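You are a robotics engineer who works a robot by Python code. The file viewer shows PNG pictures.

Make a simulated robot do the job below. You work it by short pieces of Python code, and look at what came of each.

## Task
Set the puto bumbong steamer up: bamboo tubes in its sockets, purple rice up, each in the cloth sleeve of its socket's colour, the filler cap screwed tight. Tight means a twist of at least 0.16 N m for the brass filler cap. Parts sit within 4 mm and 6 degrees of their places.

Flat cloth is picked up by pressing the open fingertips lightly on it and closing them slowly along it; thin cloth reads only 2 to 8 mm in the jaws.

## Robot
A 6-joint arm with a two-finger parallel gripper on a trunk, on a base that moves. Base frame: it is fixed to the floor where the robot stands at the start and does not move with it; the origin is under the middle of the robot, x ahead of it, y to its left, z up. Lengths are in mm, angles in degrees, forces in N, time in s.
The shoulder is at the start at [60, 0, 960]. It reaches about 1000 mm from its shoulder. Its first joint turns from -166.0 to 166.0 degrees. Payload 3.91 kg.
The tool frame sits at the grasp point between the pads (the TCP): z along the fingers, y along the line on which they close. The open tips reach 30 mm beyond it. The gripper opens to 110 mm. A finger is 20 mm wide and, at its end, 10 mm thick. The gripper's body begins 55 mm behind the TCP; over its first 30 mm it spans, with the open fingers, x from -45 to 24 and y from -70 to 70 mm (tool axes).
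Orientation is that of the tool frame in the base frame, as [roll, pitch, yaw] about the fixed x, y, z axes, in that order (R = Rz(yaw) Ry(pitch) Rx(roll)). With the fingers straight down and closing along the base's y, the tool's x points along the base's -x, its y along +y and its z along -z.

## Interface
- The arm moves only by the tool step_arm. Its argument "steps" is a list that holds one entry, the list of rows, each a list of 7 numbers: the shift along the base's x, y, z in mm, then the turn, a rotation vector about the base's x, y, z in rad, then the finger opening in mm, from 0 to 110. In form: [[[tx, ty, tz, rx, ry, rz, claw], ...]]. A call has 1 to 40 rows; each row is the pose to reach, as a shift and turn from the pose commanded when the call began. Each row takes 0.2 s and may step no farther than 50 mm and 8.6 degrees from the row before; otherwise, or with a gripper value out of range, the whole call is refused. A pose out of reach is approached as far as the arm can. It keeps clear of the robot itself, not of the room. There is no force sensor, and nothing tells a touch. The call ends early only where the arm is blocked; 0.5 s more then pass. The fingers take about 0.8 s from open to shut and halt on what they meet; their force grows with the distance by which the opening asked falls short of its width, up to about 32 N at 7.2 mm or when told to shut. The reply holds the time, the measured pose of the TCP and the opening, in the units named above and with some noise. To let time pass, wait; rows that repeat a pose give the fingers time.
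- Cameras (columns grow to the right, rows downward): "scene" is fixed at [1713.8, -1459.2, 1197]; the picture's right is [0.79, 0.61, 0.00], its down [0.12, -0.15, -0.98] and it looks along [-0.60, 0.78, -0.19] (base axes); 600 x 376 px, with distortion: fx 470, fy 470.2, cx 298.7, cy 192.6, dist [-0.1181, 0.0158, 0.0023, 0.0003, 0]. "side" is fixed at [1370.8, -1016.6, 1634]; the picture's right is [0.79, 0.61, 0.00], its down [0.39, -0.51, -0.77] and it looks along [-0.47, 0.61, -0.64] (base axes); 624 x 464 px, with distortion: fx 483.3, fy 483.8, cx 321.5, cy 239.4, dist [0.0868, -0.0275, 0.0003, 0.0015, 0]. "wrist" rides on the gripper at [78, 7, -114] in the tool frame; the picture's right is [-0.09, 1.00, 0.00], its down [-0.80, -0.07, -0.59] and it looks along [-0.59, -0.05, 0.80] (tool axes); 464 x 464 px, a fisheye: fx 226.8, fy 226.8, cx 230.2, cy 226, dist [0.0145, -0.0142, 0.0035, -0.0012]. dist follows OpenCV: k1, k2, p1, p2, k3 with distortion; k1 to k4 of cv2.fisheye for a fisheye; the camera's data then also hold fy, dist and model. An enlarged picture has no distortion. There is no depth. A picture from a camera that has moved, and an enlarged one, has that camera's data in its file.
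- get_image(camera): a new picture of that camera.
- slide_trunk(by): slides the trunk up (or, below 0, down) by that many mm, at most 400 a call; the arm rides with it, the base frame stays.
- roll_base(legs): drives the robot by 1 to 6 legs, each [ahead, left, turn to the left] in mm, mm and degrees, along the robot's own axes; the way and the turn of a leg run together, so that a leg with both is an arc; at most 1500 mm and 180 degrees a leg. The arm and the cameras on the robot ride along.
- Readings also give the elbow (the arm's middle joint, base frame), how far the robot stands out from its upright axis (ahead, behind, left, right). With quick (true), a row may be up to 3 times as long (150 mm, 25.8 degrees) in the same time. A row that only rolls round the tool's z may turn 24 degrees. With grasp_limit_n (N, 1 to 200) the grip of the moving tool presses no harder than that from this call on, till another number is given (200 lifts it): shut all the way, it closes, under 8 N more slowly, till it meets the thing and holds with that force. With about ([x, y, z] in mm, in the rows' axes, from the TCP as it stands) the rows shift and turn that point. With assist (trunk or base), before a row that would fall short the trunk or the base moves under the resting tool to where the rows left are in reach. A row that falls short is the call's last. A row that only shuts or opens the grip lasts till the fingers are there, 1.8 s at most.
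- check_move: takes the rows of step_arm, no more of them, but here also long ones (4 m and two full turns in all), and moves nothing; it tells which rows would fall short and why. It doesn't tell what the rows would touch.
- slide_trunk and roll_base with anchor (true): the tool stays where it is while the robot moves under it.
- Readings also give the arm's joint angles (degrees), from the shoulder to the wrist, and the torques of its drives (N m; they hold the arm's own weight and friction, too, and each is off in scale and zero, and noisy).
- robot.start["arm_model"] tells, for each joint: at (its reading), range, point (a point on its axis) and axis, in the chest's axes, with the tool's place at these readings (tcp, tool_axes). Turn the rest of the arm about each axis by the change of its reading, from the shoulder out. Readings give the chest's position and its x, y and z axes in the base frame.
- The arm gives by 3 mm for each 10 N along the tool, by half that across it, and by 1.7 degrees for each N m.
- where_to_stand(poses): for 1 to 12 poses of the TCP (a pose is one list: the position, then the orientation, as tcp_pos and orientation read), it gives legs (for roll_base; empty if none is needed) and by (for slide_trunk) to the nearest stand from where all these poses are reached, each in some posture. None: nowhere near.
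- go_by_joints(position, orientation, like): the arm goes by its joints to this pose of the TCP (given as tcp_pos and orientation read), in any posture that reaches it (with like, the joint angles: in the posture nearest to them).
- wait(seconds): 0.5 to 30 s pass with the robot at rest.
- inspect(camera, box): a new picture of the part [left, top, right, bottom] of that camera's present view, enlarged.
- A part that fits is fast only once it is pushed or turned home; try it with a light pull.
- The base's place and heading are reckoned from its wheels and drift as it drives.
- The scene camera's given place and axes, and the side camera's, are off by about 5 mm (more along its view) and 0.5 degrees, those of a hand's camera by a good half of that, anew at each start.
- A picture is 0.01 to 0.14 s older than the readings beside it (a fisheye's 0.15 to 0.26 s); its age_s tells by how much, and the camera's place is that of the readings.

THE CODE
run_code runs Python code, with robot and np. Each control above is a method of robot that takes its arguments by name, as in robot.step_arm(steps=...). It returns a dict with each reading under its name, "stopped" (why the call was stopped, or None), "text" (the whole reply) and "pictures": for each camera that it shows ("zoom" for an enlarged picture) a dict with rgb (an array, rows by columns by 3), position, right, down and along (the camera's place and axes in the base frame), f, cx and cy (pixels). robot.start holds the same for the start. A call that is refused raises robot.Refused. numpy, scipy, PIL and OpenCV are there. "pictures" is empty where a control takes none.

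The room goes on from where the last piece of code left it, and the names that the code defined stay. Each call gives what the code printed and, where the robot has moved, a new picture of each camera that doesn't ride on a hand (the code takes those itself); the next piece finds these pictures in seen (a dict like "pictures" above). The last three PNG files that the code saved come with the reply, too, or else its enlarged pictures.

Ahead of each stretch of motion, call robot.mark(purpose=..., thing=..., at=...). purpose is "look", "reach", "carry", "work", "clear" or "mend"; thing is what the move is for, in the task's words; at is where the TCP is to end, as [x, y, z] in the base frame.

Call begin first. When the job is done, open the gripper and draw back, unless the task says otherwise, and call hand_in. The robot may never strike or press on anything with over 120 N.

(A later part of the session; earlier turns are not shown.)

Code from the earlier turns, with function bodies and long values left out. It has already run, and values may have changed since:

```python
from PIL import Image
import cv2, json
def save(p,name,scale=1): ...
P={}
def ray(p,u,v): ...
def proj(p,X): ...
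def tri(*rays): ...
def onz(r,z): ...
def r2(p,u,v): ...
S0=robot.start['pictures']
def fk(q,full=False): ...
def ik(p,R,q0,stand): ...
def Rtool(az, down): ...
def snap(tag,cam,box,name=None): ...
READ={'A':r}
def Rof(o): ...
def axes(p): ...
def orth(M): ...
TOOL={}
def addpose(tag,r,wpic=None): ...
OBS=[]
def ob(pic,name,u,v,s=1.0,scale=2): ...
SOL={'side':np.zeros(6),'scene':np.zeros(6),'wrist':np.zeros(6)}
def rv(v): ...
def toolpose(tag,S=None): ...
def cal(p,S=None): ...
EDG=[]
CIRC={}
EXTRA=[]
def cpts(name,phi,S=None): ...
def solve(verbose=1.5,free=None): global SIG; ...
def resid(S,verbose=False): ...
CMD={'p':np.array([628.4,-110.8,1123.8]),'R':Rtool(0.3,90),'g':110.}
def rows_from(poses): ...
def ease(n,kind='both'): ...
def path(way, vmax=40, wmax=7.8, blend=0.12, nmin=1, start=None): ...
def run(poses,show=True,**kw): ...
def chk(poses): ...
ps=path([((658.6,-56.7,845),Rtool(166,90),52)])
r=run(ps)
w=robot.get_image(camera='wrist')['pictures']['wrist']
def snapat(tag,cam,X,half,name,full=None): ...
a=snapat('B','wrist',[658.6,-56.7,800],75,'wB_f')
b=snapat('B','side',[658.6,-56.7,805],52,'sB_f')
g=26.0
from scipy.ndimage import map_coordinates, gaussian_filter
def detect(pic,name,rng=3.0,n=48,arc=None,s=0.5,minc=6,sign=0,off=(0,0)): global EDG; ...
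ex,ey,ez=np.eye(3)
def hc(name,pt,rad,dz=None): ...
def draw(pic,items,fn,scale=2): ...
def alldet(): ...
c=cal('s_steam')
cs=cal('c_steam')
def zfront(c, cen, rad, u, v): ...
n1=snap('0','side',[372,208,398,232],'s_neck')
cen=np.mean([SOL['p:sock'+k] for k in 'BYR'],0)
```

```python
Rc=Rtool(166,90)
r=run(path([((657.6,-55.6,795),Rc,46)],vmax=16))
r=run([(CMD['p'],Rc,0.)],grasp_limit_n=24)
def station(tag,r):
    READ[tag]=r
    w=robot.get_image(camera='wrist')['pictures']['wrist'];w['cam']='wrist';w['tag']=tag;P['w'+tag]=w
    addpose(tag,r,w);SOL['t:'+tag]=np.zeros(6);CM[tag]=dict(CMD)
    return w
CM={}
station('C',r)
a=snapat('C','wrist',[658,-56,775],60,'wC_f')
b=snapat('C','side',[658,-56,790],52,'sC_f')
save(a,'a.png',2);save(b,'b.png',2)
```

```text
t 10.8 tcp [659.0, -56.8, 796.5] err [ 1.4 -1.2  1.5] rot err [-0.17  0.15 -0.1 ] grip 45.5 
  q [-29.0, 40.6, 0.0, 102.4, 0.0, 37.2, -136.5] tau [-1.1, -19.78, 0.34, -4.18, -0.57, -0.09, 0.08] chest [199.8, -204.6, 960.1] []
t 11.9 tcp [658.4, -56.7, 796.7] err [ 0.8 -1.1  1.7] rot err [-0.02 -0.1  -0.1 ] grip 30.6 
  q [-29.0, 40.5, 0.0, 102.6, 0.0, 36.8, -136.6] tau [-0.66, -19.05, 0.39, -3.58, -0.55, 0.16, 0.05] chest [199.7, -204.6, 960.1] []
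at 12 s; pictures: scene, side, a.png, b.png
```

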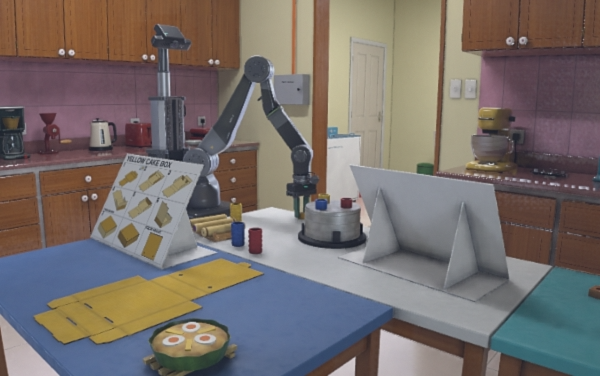

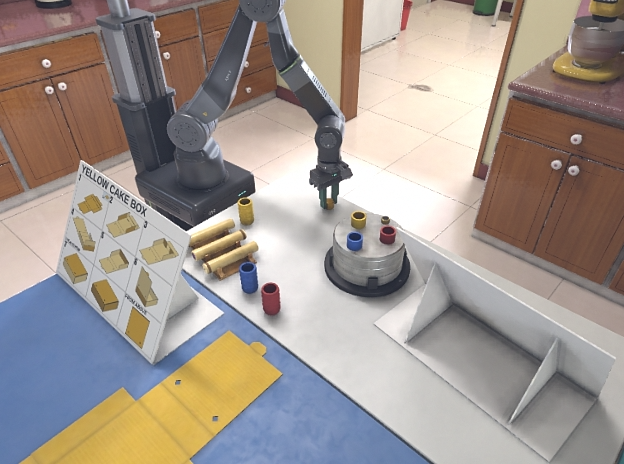

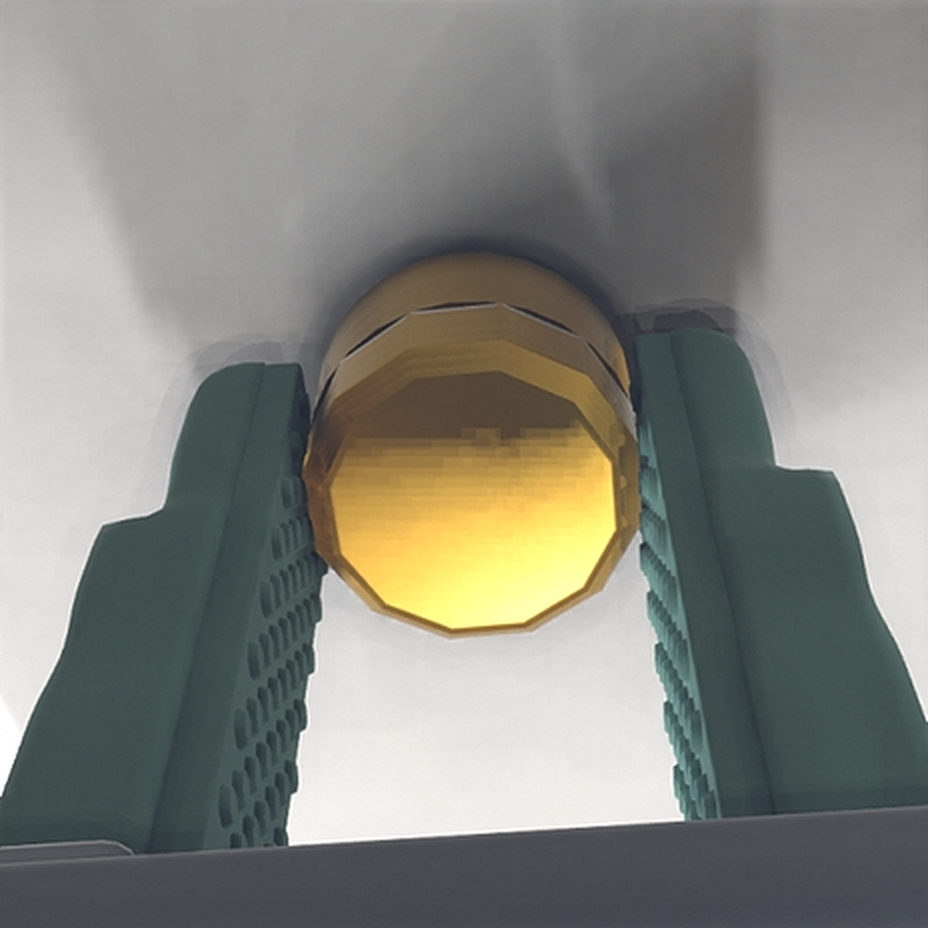

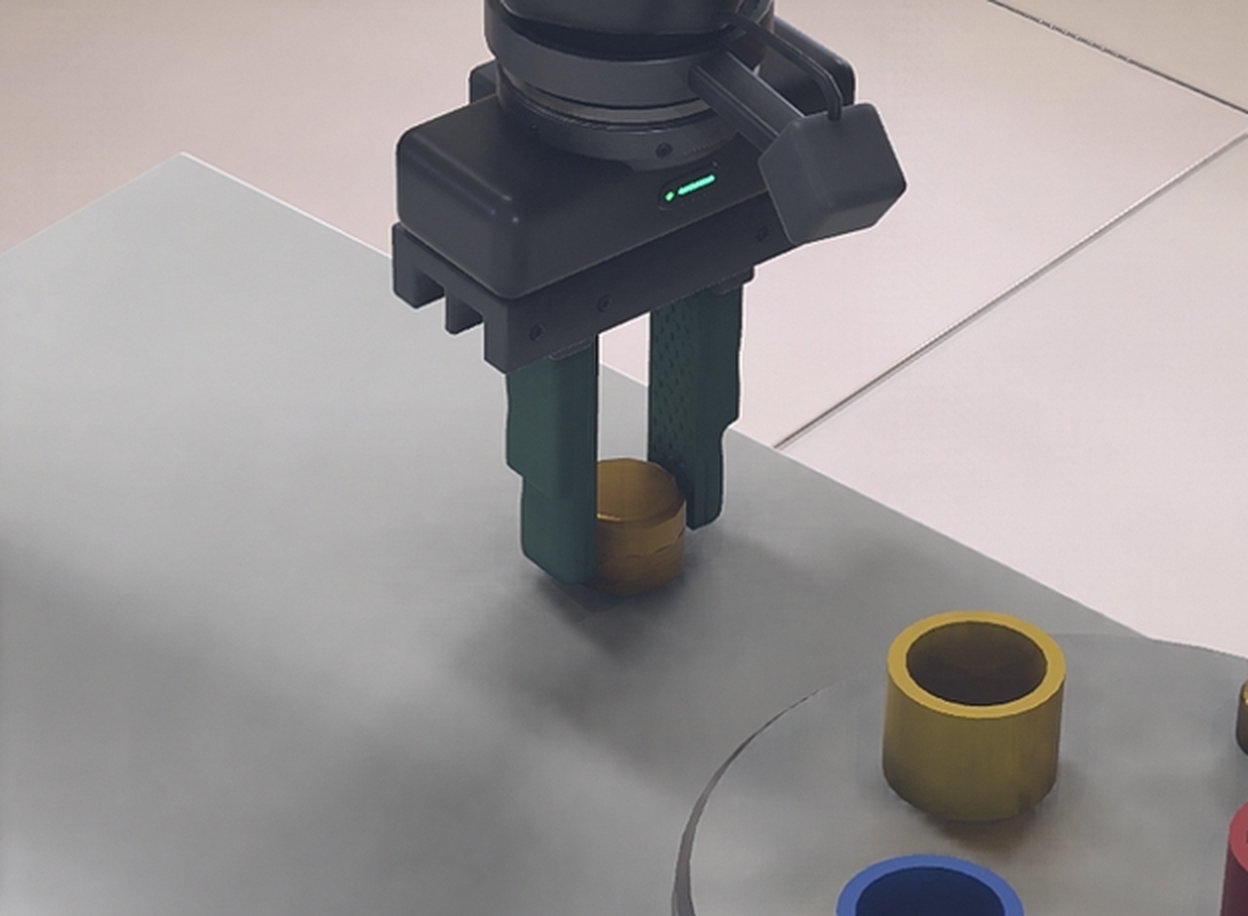

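```python
g=15.3
ob('wC_f',(10,-g,30),300,364);ob('wC_f',(10,g,30),636,335);ob('sC_f',(10,-g,30),694,529);ob('sC_f',(10,g,30),596,577,1.5)
SOL['p:capC']=SOL['p:cap'].copy();ob('wC_f','capC',474,500);ob('sC_f','capC',623,489,1.5)
EXTRA.append(lambda S:(S['p:capC'][2]-S['p:cap'][2])/0.3)
solve()
t,R=toolpose('C');print(t,R.T@(SOL['p:capC']-t),SOL['p:capC'],t-CMD['p'])
robot.mark(purpose='carry',thing='brass filler cap',at=[901,-140,910])
ps=path([((690,-66,935),Rc,0),((900.3,-138.8,945),Rc,0)],vmax=36)
print(len(ps),[p[0].round() for p in ps])
r=run(ps)
station('D',r)
a=snapat('D','wrist',[901,-140,885],60,'wD_f')
b=snapat('D','side',[901,-150,900],52,'sD_f')
c=snapat('D','scene',[901,-140,900],50,'cD_f')
d=snapat('D','wrist',[898,-190,890],110,'wD_s')
save(a,'a.png',2);save(b,'b.png',2);save(d,'c.png',2)
```

```text
wA_f sockY [0.28 2.54]
s_steam soB 43 rms 0.75
c_tubes liB 47 rms 0.51
s_steam soY 35 rms 0.60
s_steam soR 38 rms 0.79
c_tubes liR 43 rms 0.99
wA_t liY 48 rms 0.51
cost 43.6
[657.83 -56.54 796.55] [ 1.52  0.14 15.06] [659.29 -57.04 781.49] [ 0.23 -0.94  1.55]
15 [array([659., -56., 802.]), array([662., -57., 815.]), array([667., -59., 834.]), array([673., -60., 861.]), array([680., -63., 892.]), array([690., -66., 921.]), array([712., -74., 935.]), array([743., -85., 938.]), array([775., -95., 939.]), array([ 807., -106.,  941.]), array([ 838., -117.,  942.]), array([ 863., -126.,  943.]), array([ 882., -132.,  944.]), array([ 894., -137.,  945.]), array([ 900., -139.,  945.])]
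t 15.3 tcp [900.7, -140.4, 948.1] err [ 0.4 -1.6  3.1] rot err [ 0.07  0.29 -0.2 ] grip 0.0 
  q [-11.2, 49.8, 0.0, 52.0, 0.1, 78.4, -154.5] tau [-0.78, -28.21, 0.37, -7.85, -1.0, -0.09, 0.04] chest [202.3, -204.6, 959.2] []
at 15 s; pictures: scene, side, a.png, b.png, c.png
```

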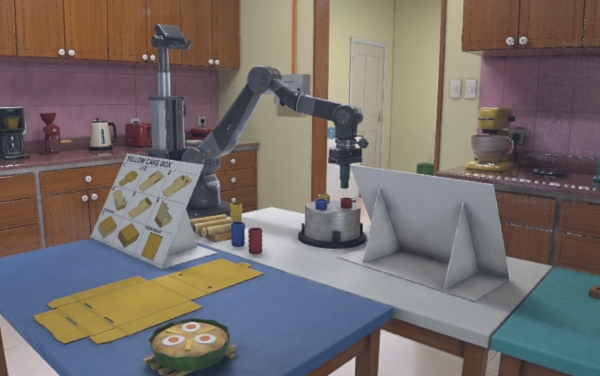

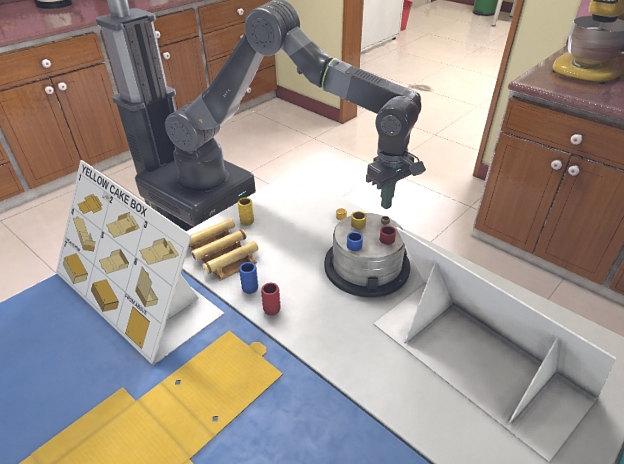

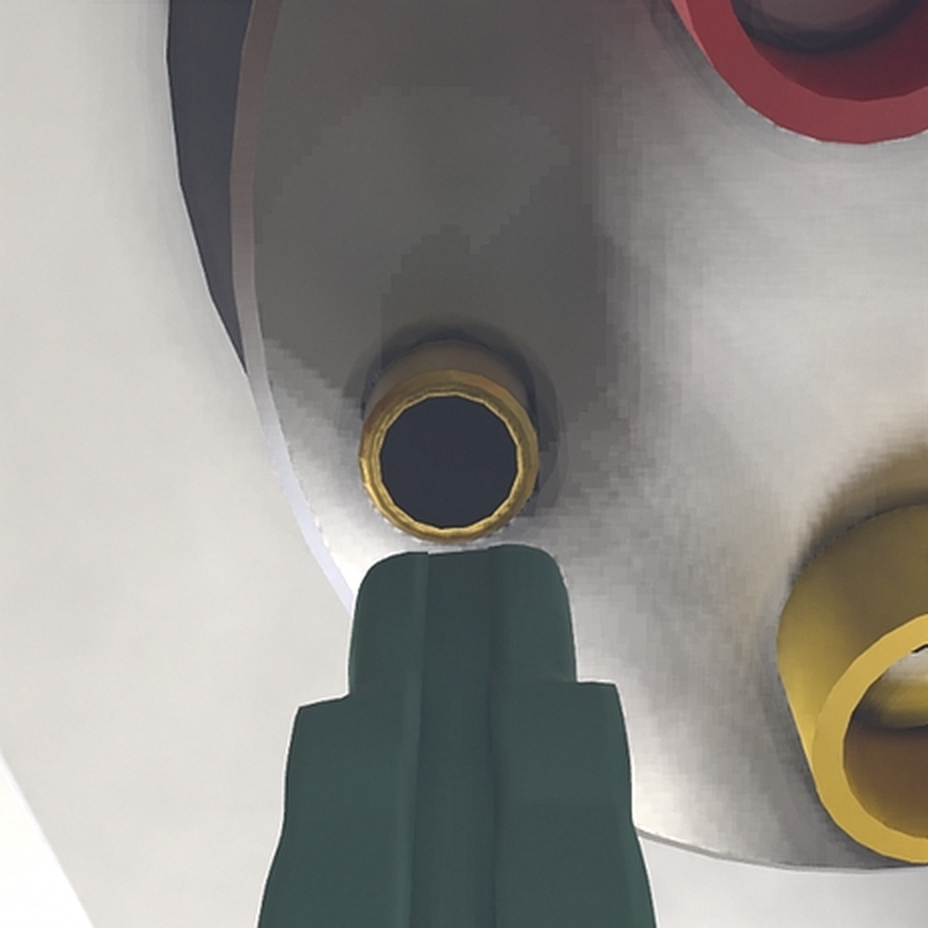

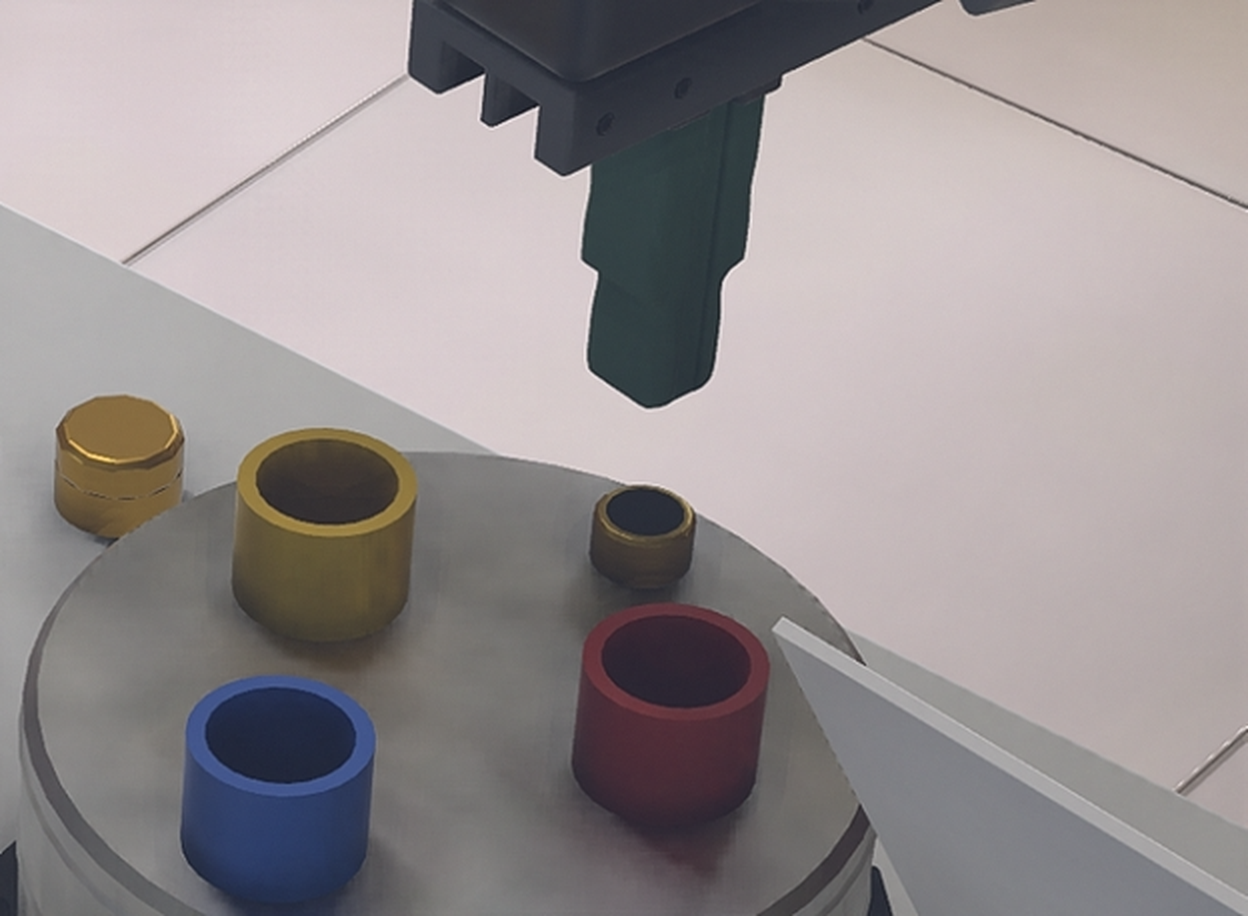

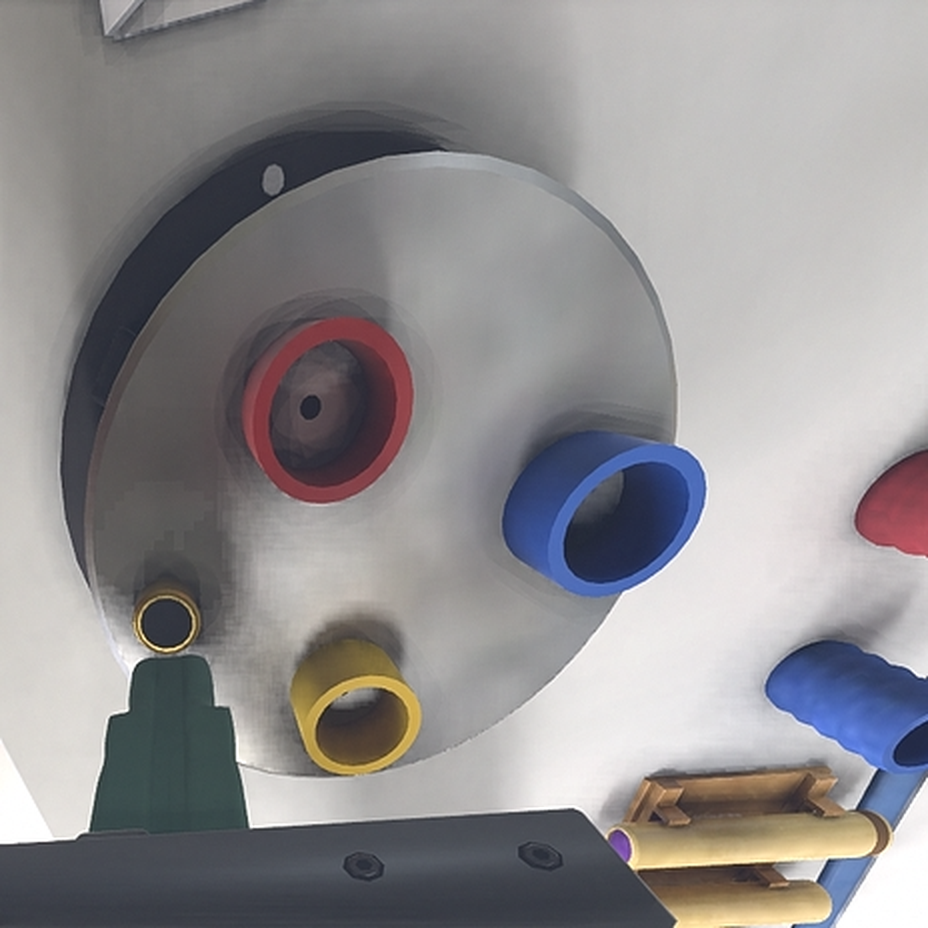

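```python
SOL['p:neck']=np.array([901,-139.8,880.3]);SOL['r_n']=np.array([8.0]);hc('ni','neck','r_n')
ob('wD_f','neck',448,460);ob('sD_f','neck',645,511);ob('s_steam','neck',875,341)
ob('wD_s','sockR',335,410,1.5);ob('wD_s','sockB',626,521,1.5);ob('wD_s','sockY',362,724,1.5)
OBS[:]=[o for o in OBS if not(o[0]=='wA_f' and o[1]=='sockY')]
solve()
for _ in range(2):
    alldet()
    for k in 'BYR': detect('wD_s','si'+k,rng=2.5);detect('wD_s','so'+k,rng=2.5);detect('sD_f','si'+k,sign=1)
    detect('wD_f','ni',sign=1);detect('sD_f','ni',rng=2,sign=1);detect('s_neck','ni',rng=5,sign=1,s=1.3)
    solve()
for k in SOL: print(k,SOL[k],SIG[k])
print('D',toolpose('D')[0]-CM['D']['p'])
X=onz(r2(cal('sD_f'),119,426),SOL['p:cap'][2]);print('cap',X)
b=snapat('D','side',X,30,'sD_cap')
draw('wD_s',['siB','siY','siR','soB','soY','soR','ni'],'a.png');save(b,'b.png',2);save(P['wD'],'c.png',2)
```

```text
wD_s sockR [0.08 1.66]
s_steam soB 43 rms 0.73
c_tubes liB 47 rms 0.51
s_steam soY 35 rms 0.59
s_steam soR 38 rms 0.77
c_tubes liR 43 rms 1.01
wA_t liY 48 rms 0.52
cost 54.5
wD_s sockR [-1.55  3.38]
wD_s sockB [-0.88  2.15]
wD_s sockY [-0.36  1.9 ]
c_tubes liR 43 rms 0.94
wA_t liY 48 rms 0.52
wD_s soB 45 rms 0.52
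wD_s soR 36 rms 0.57
wD_f ni 12 rms 1.50
cost 70.7
wD_s sockR [-1.71  3.62]
wD_s sockB [-0.93  2.29]
wD_s sockY [-0.38  1.99]
c_tubes liR 41 rms 0.89
wA_t liY 48 rms 0.52
wD_f ni 13 rms 1.55
cost 69.0
side [ 9.28 -2.71 -1.03  0.2  -0.13  0.32] [2.54 2.49 2.36 0.1  0.1  0.1 ]
scene [ 3.56  6.17 -3.97  0.53 -0.27 -0.11] [3.14 3.2  2.67 0.09 0.1  0.11]
wrist [-2.55 -0.04 -2.03  0.31 -0.16 -0.17] [0.51 0.36 0.7  0.12 0.14 0.11]
p:sockB [ 895.22 -265.96  896.  ] [0.7  0.57 0.78]
p:sockY [ 854.65 -190.86  896.12] [0.6  0.5  0.76]
p:sockR [ 944.99 -196.7   896.12] [0.67 0.56 0.82]
p:cap [658.39 -56.26 781.07] [0.48 0.46 0.81]
p:slB [ 714.2  -454.17  828.73] [0.89 0.78 0.87]
p:slR [ 804.63 -472.44  828.7 ] [0.96 0.84 0.91]
p:slY [ 514.38 -263.48  829.27] [0.68 0.61 0.79]
p:t3b [ 599.   -495.11  786.54] [1.47 1.21 1.3 ]
p:t2t [ 539.12 -479.68  787.29] [1.56 1.26 1.34]
p:bc [ 725.78 -552.24  760.92] [1.16 1.01 1.09]
t:A [-0.13 -0.16  1.16 -0.15  0.01  0.02] [0.46 0.48 0.5  0.1  0.1  0.09]
fing [ 9.66  1.01 30.03] [0.11 0.12 0.49]
t:B [ 0.23  0.87 -0.79  0.03 -0.03  0.01] [0.41 0.42 0.41 0.1  0.1  0.1 ]
p:tc [440.05  22.43 758.8 ] [1.99 2.18 1.53]
r_si [15.13] [0.05]
r_so [19.06] [0.07]
r_li [15.36] [0.06]
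t:C [-0.14  0.25 -0.38  0.06  0.   -0.01] [0.46 0.46 0.47 0.11 0.11 0.11]
p:capC [659.65 -56.95 781.08] [0.59 0.5  0.85]
t:D [-1.85 -0.12 -0.46  0.01  0.11  0.05] [0.6  0.48 0.5  0.1  0.11 0.09]
p:neck [ 903.52 -139.74  880.5 ] [0.65 0.55 0.98]
r_n [16.] [0.12]
D [-1.45 -1.72  2.64]
cap [719.35 -74.9  781.07]
at 15 s; pictures: a.png, b.png, c.png
```

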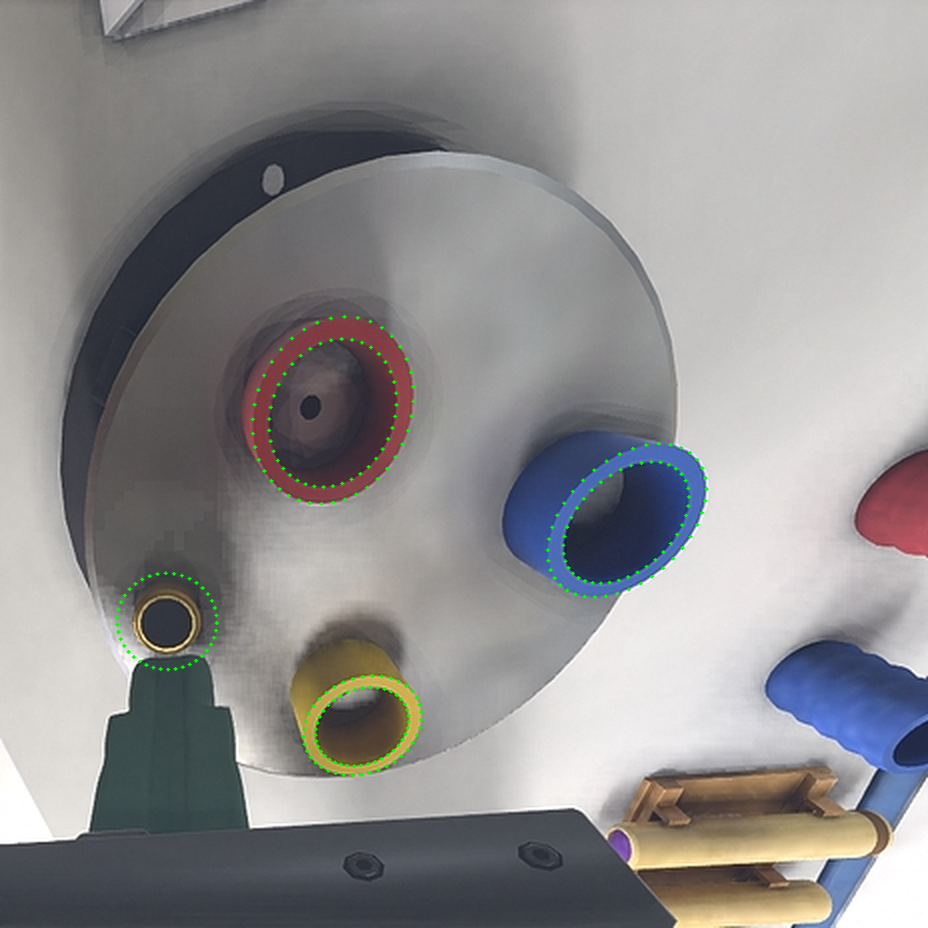

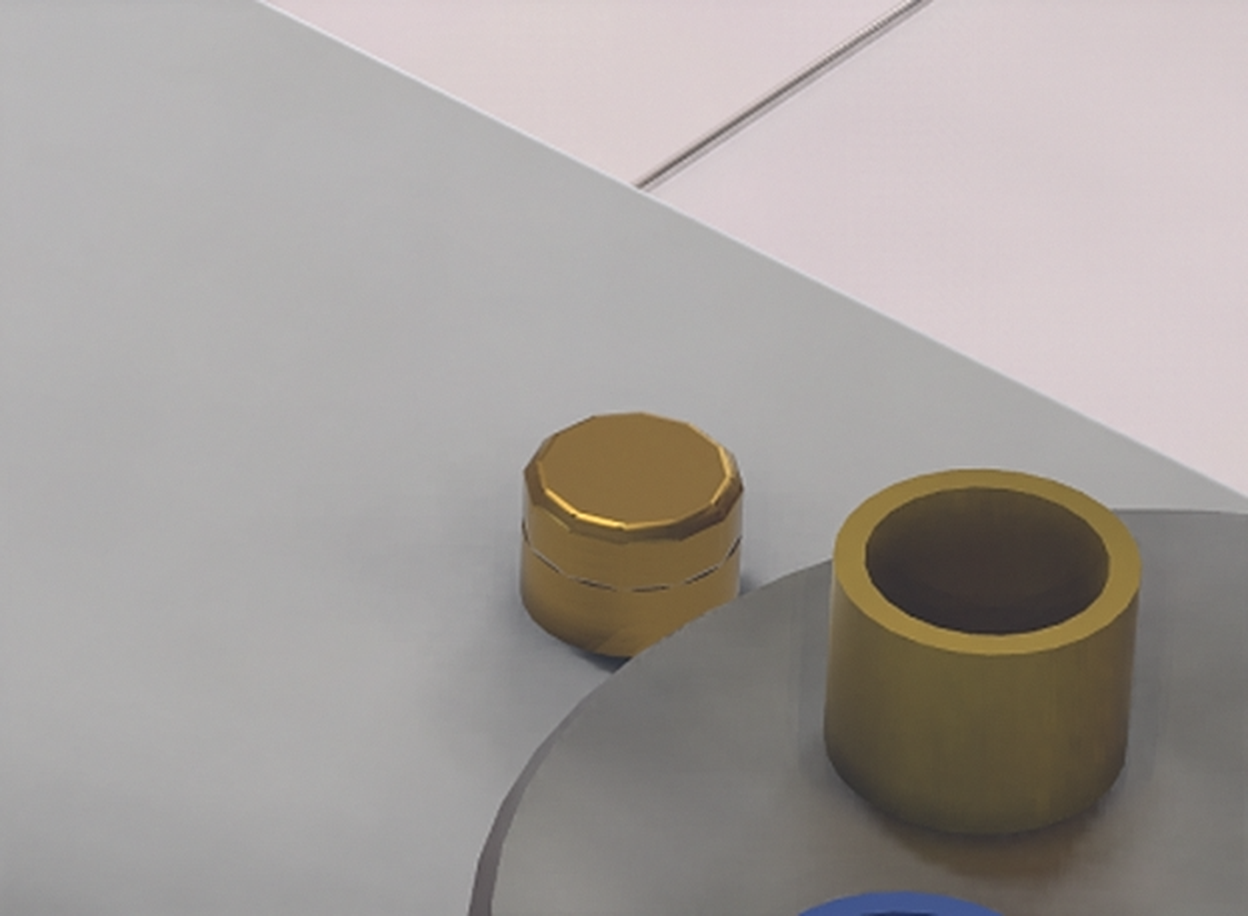

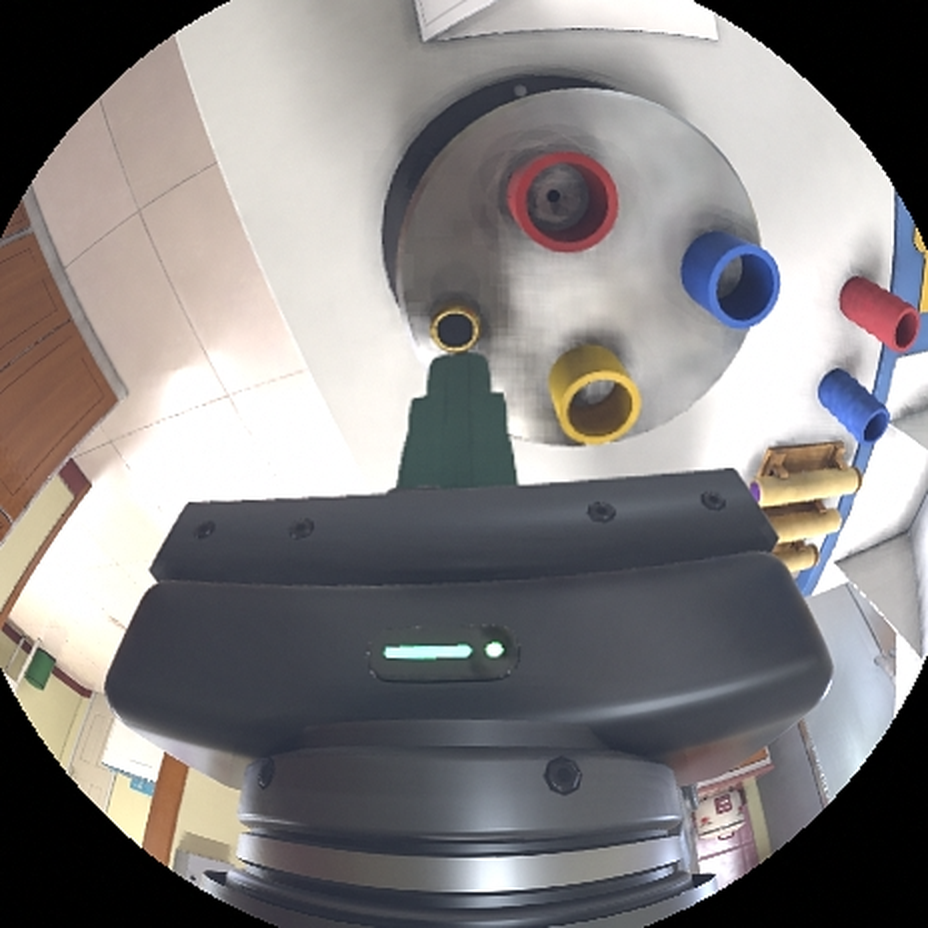

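```python
OBS[:]=[o for o in OBS if not(o[0]=='wD_s')]
SOL['r_n']=np.array([8.0]);EXTRA.append(lambda S:(S['r_n'][0]-8)/1)
for _ in range(2):
    detect('wD_f','ni',sign=1);detect('sD_f','ni',rng=2,sign=1);detect('s_neck','ni',rng=5,sign=1,s=1.3)
    solve()
for k in ['p:neck','r_n','p:sockB','p:sockY','p:sockR','wrist']: print(k,SOL[k],SIG[k])
c=cal('sD_cap');zc=SOL['p:cap'][2]
X=onz(r2(c,633,470),zc);print(X)
for uv in [(637,413),(622,527),(673,523),(575,514),(713,501),(545,489),(730,471)]:
    d=onz(r2(c,*uv),zc)-X; print(np.degrees(np.arctan2(d[1],d[0]))%30,np.hypot(d[0],d[1]))
capX=X
for t in 'CD': print(t,toolpose(t)[0]-CM[t]['p'])
```

```text
wD_f neck [0.06 1.61]
c_tubes liR 41 rms 0.89
wA_t liY 48 rms 0.52
wD_s soR 46 rms 0.50
sD_f ni 35 rms 0.51
s_neck ni 44 rms 1.23
cost 53.2
wD_f neck [0.02 1.64]
c_tubes liR 41 rms 0.89
wA_t liY 48 rms 0.52
wD_s soR 46 rms 0.51
sD_f ni 47 rms 0.70
s_neck ni 44 rms 1.77
cost 57.7
p:neck [ 903.31 -139.52  880.31] [0.6  0.54 0.86]
r_n [8.46] [0.06]
p:sockB [ 895.19 -265.97  895.97] [0.68 0.57 0.78]
p:sockY [ 854.6  -190.82  896.02] [0.59 0.5  0.76]
p:sockR [ 945.   -196.75  896.07] [0.66 0.55 0.82]
wrist [-2.59  0.06 -2.11  0.33 -0.13 -0.14] [0.51 0.36 0.7  0.11 0.14 0.11]
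[720.22 -75.82 781.03]
3.86019129652189 13.981892605538851
29.71785640742415 13.889791628904344
0.8170927213452757 13.830788258355469
28.873251842930713 13.749338513231299
4.686058205160514 13.535814639857291
27.965725862385057 13.675527268853472
7.317638923955151 14.041190304399601
C [ 0.6  -0.9   1.31]
D [-1.32 -1.7   2.72]
at 15 s; pictures: none, as the robot has not moved
```

```python
robot.mark(purpose='mend',thing='brass filler cap',at=[720,-76,792])
ps=path([((735,-80,945),Rc,48),((720,-74.8,860),Rc,48),((720,-74.8,791),Rc,48)],vmax=34)
print(len(ps),[p[0].round() for p in ps])
r=run(ps)
station('E',r)
a=snapat('E','wrist',[720,-76,775],60,'wE_f')
b=snapat('E','side',[720,-76,790],52,'sE_f')
save(a,'a.png',2);save(b,'b.png',2)
```

```text
14 [array([ 894., -137.,  945.]), array([ 881., -132.,  945.]), array([ 861., -125.,  945.]), array([ 835., -116.,  945.]), array([ 805., -105.,  945.]), array([774., -94., 945.]), array([747., -84., 941.]), array([731., -79., 922.]), array([725., -77., 891.]), array([721., -75., 859.]), array([720., -75., 832.]), array([720., -75., 811.]), array([720., -75., 798.]), array([720., -75., 791.])]
t 18.4 tcp [721.0, -75.8, 791.1] err [ 1.  -1.   0.1] rot err [-0.19  0.05 -0.2 ] grip 47.9 
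  q [-23.2, 45.2, 0.0, 93.1, -0.2, 41.7, -142.2] tau [-0.36, -23.02, 0.43, -4.48, -0.65, -0.09, -0.01] chest [201.8, -204.3, 959.2] []
at 18 s; pictures: scene, side, a.png, b.png
```

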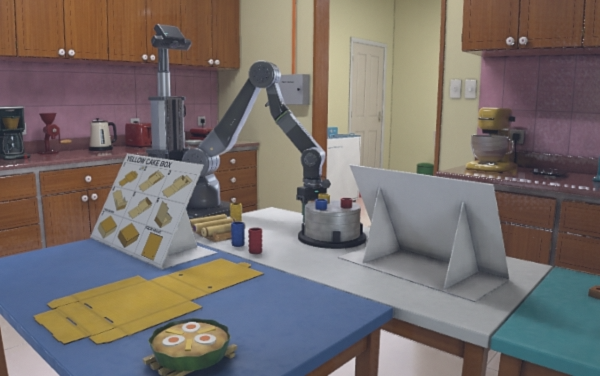

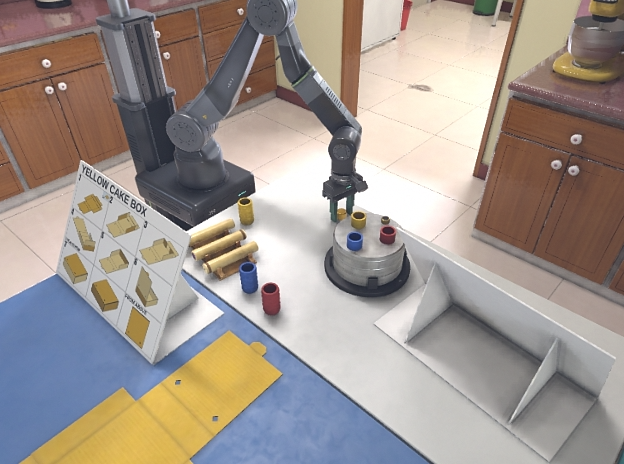

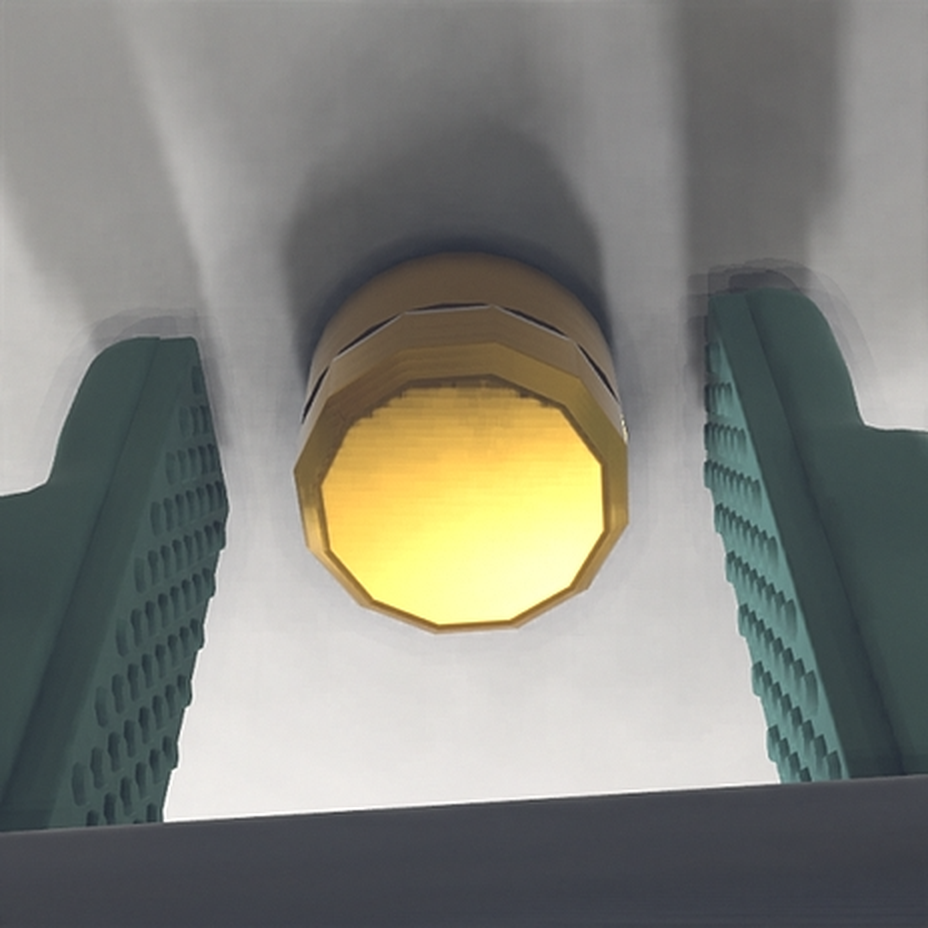

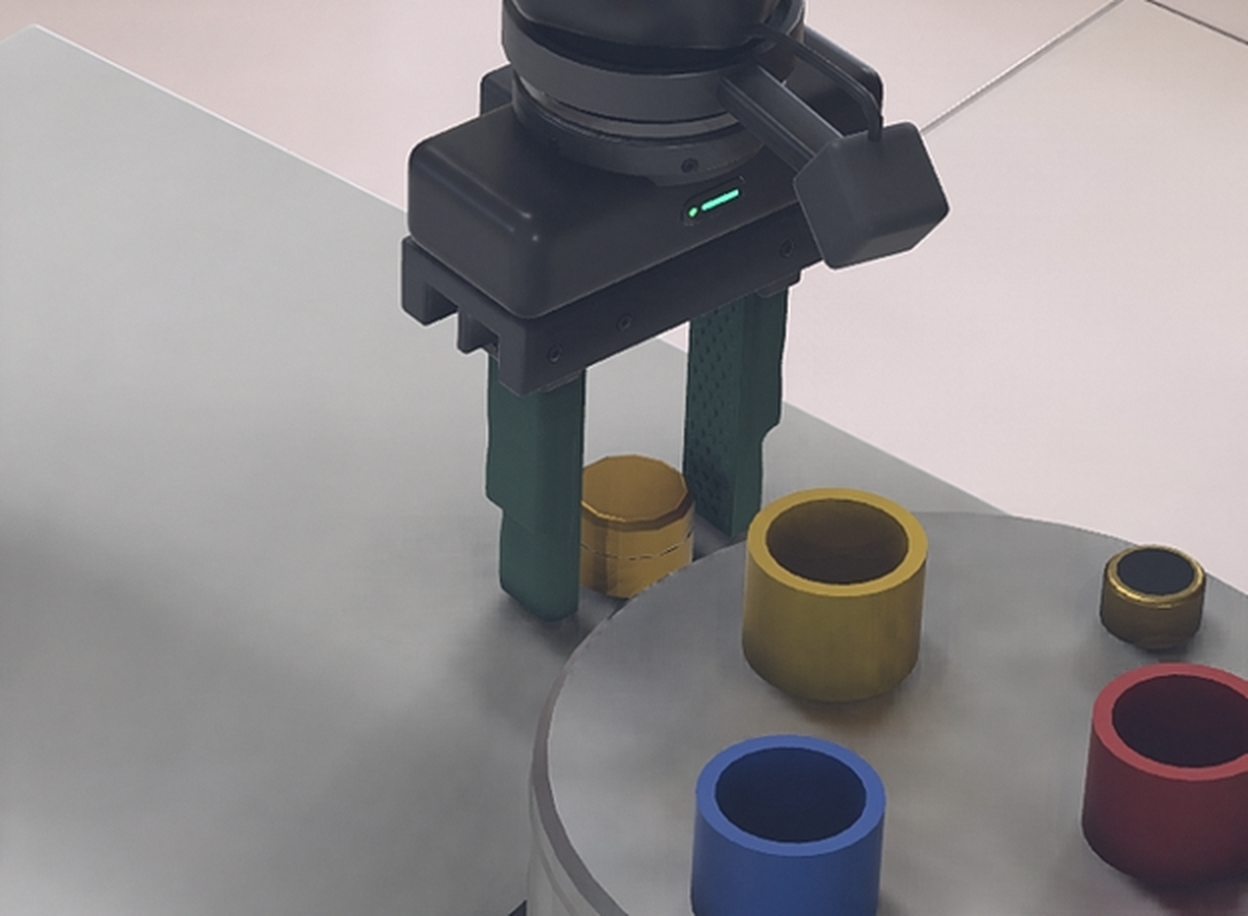

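```python
g=24
ob('wE_f',(10,-g,30),195,338);ob('wE_f',(10,g,30),709,294);ob('sE_f',(10,g,30),577,611,1.5)
SOL['p:capE']=capX.copy();ob('wE_f','capE',463,505);ob('sE_f','capE',632,487,1.5);ob('sD_cap','capE',633,470,1.7)
EXTRA.append(lambda S:(S['p:capE'][2]-S['p:cap'][2])/0.3)
solve(3)
t,R=toolpose('E');print(t,R.T@(SOL['p:capE']-t),SOL['p:capE'],t-CMD['p'])
r=run([(CMD['p'],Rc,0.)],grasp_limit_n=200)
station('F',r);a=snapat('F','wrist',[720,-76,775],60,'wF_f')
robot.mark(purpose='carry',thing='brass filler cap',at=[903,-140,905])
r=run(path([(CMD['p']+[0,0,40],Rc,0)],vmax=14))
station('G',r);b=snapat('G','wrist',[720,-76,815],60,'wG_f')
c=snapat('G','side',[720,-76,825],52,'sG_f')
save(a,'a.png',2);save(b,'b.png',2);save(c,'c.png',2)
```

```text
c_tubes liR 41 rms 0.88
wA_t liY 48 rms 0.52
wD_s soR 46 rms 0.51
sD_f ni 47 rms 0.70
s_neck ni 44 rms 1.77
cost 62.8
[720.35 -75.25 791.13] [0.56 0.59 9.93] [720.75 -75.97 781.2 ] [ 0.35 -0.45  0.13]
t 19.7 tcp [721.4, -76.0, 791.4] err [ 1.4 -1.2  0.4] rot err [ 0.07 -0.12 -0.2 ] grip 30.5 
  q [-23.1, 45.1, 0.0, 93.2, -0.1, 41.4, -142.3] tau [-0.75, -22.5, 0.36, -4.84, -0.64, 0.06, 0.06] chest [201.8, -204.3, 959.2] []
t 21.1 tcp [721.1, -77.6, 831.3] err [ 1.1 -2.8  0.3] rot err [ 0.07 -0.12 -0.2 ] grip 30.2 
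  q [-23.1, 40.6, 0.0, 92.4, -0.1, 46.7, -142.4] tau [-1.04, -22.08, 0.31, -5.12, -0.7, 0.06, 0.06] chest [201.8, -204.4, 959.2] []
at 21 s; pictures: scene, side, a.png, b.png, c.png
```

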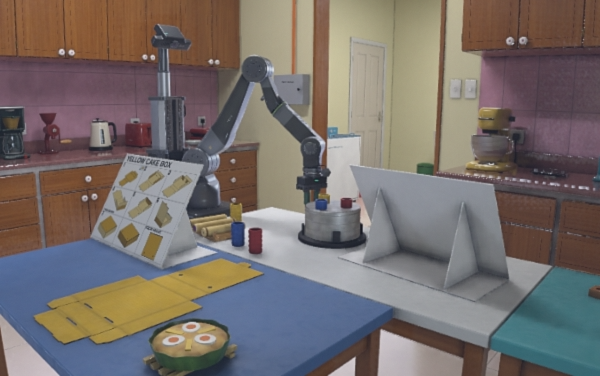

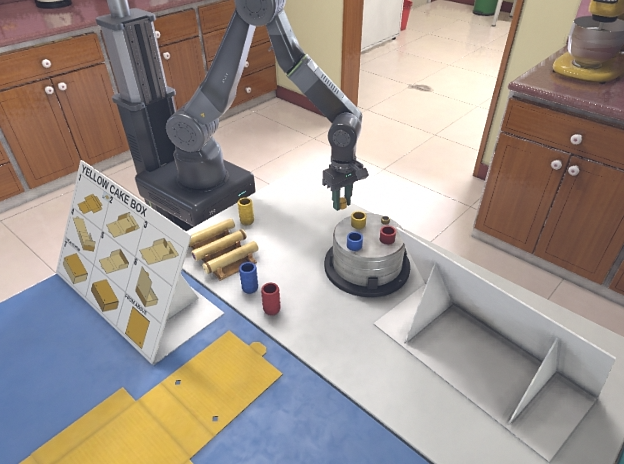

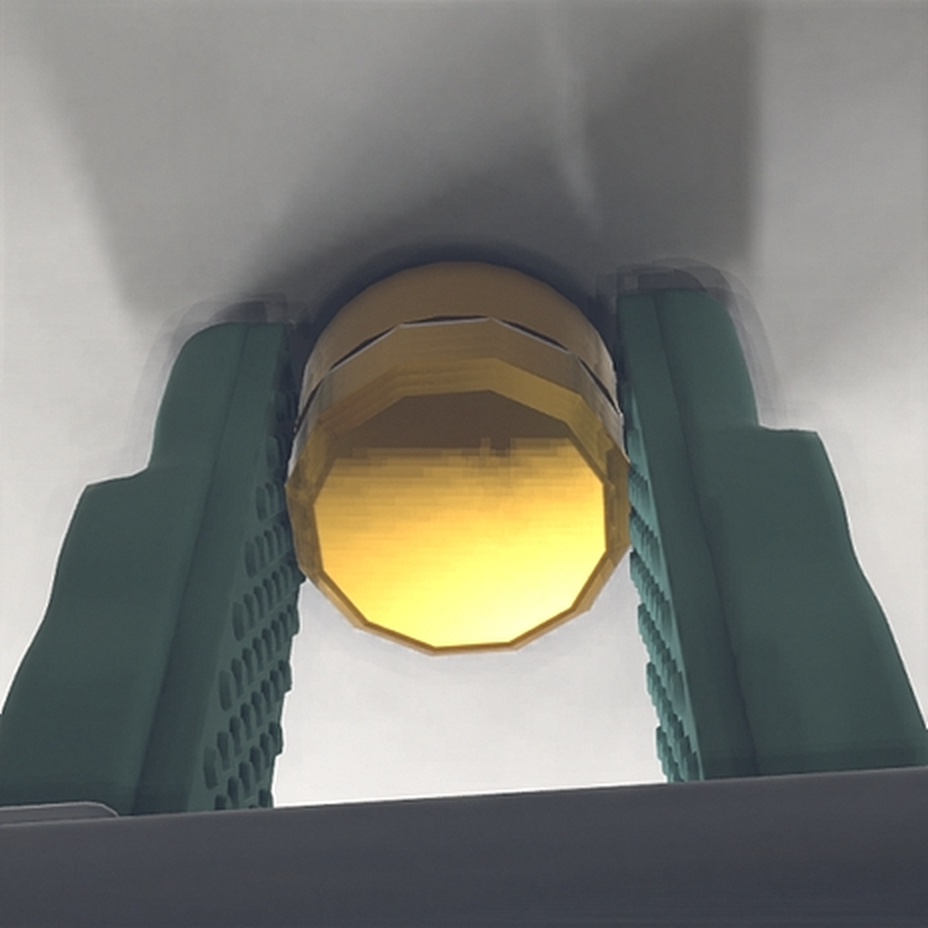

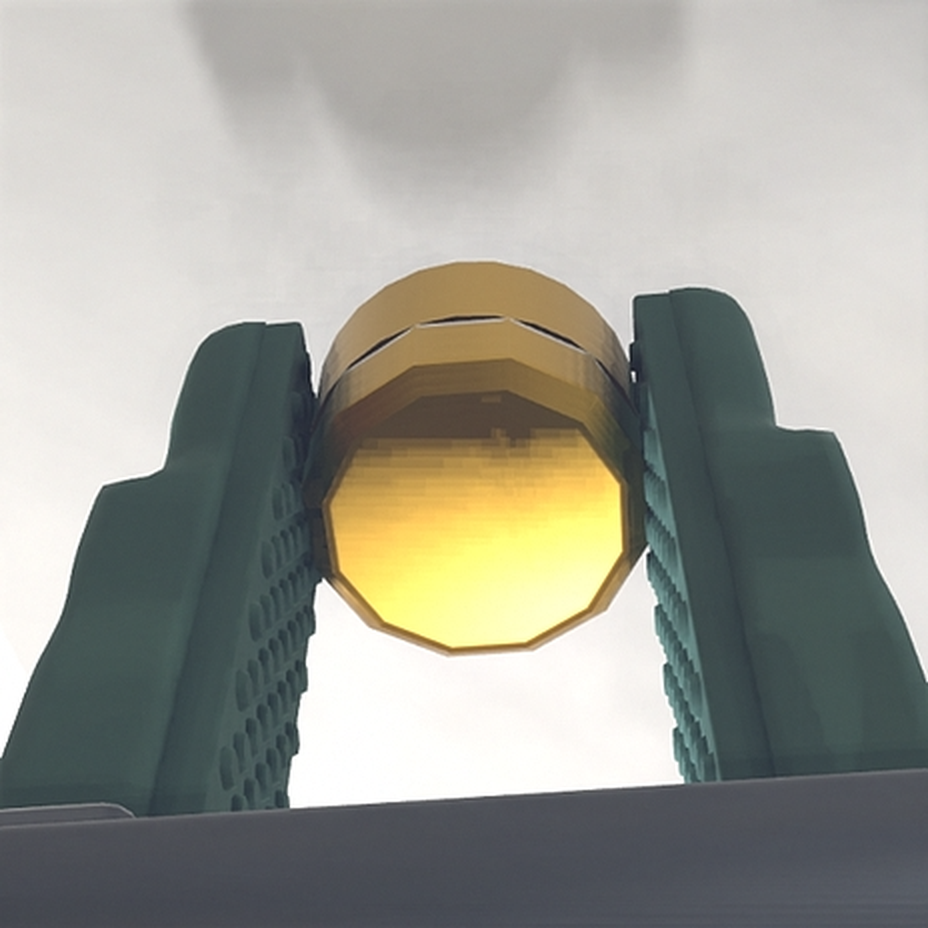

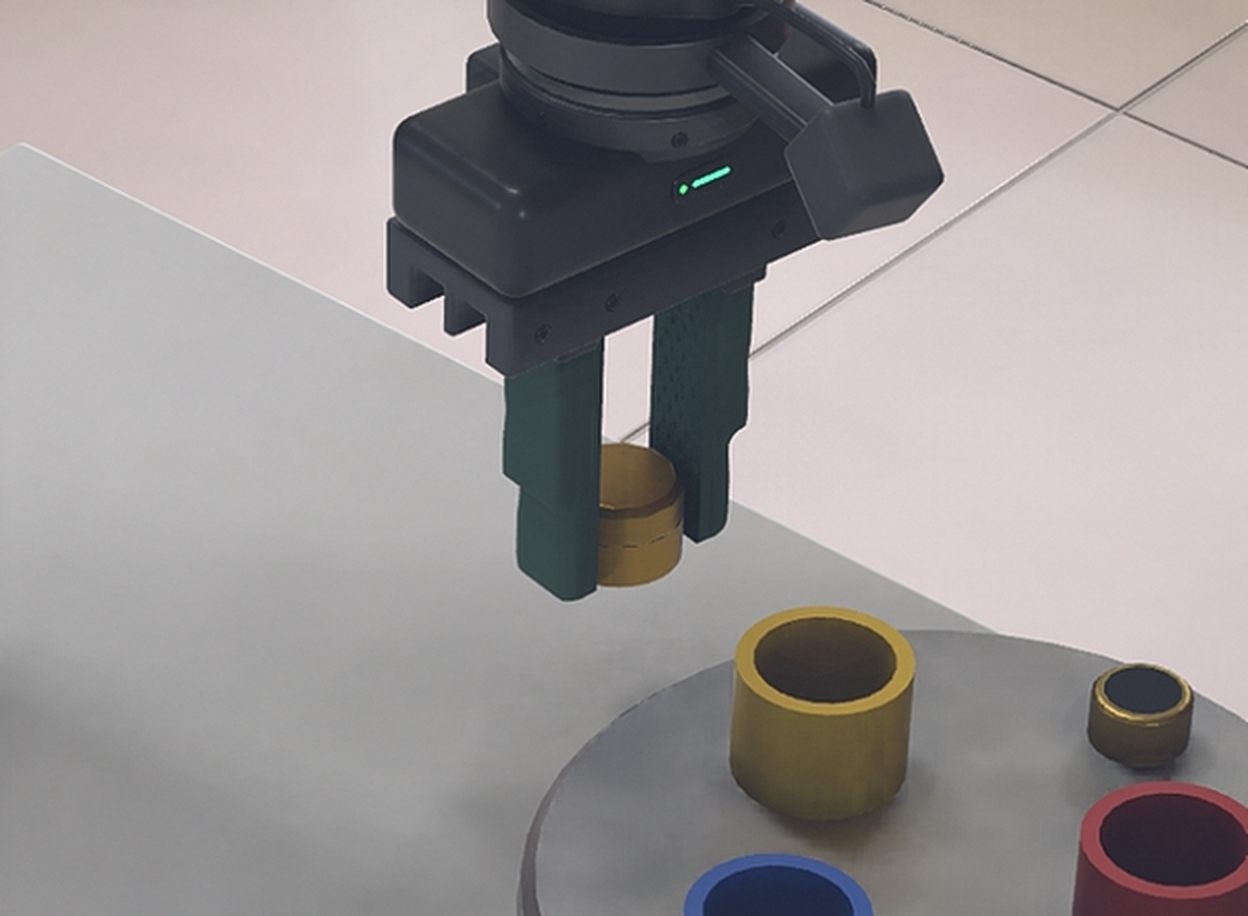

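```python
ps=path([((750,-85,925),Rc,0),((885,-131,935),Rc,0),((904.1,-137.7,920),Rc,0)],vmax=26)
print(len(ps),[p[0].round() for p in ps])
r=run(ps)
station('H',r)
a=snapat('H','wrist',[903,-140,885],60,'wH_f')
b=snapat('H','side',[903,-145,895],45,'sH_f')
c=snapat('H','scene',[903,-140,900],50,'cH_f')
d=snapat('H','wrist',[898,-200,890],120,'wH_s')
save(a,'a.png',2);save(b,'b.png',2);save(c,'c.png',2)
```

```text
15 [array([722., -75., 836.]), array([724., -76., 845.]), array([729., -78., 859.]), array([735., -80., 878.]), array([742., -82., 900.]), array([751., -85., 922.]), array([771., -92., 927.]), array([ 794., -100.,  928.]), array([ 818., -108.,  930.]), array([ 841., -116.,  932.]), array([ 863., -124.,  933.]), array([ 881., -130.,  934.]), array([ 893., -134.,  929.]), array([ 900., -136.,  923.]), array([ 904., -138.,  920.])]
t 24.5 tcp [904.9, -138.9, 919.0] err [ 0.8 -1.2 -1. ] rot err [-0.  -0.  -0.1] grip 30.2 
  q [-11.4, 51.7, 0.0, 52.8, 0.0, 75.3, -154.2] tau [-0.6, -29.07, 0.35, -7.8, -1.02, -0.1, 0.03] chest [202.4, -204.6, 959.2] []
at 25 s; pictures: scene, side, a.png, b.png, c.png
```

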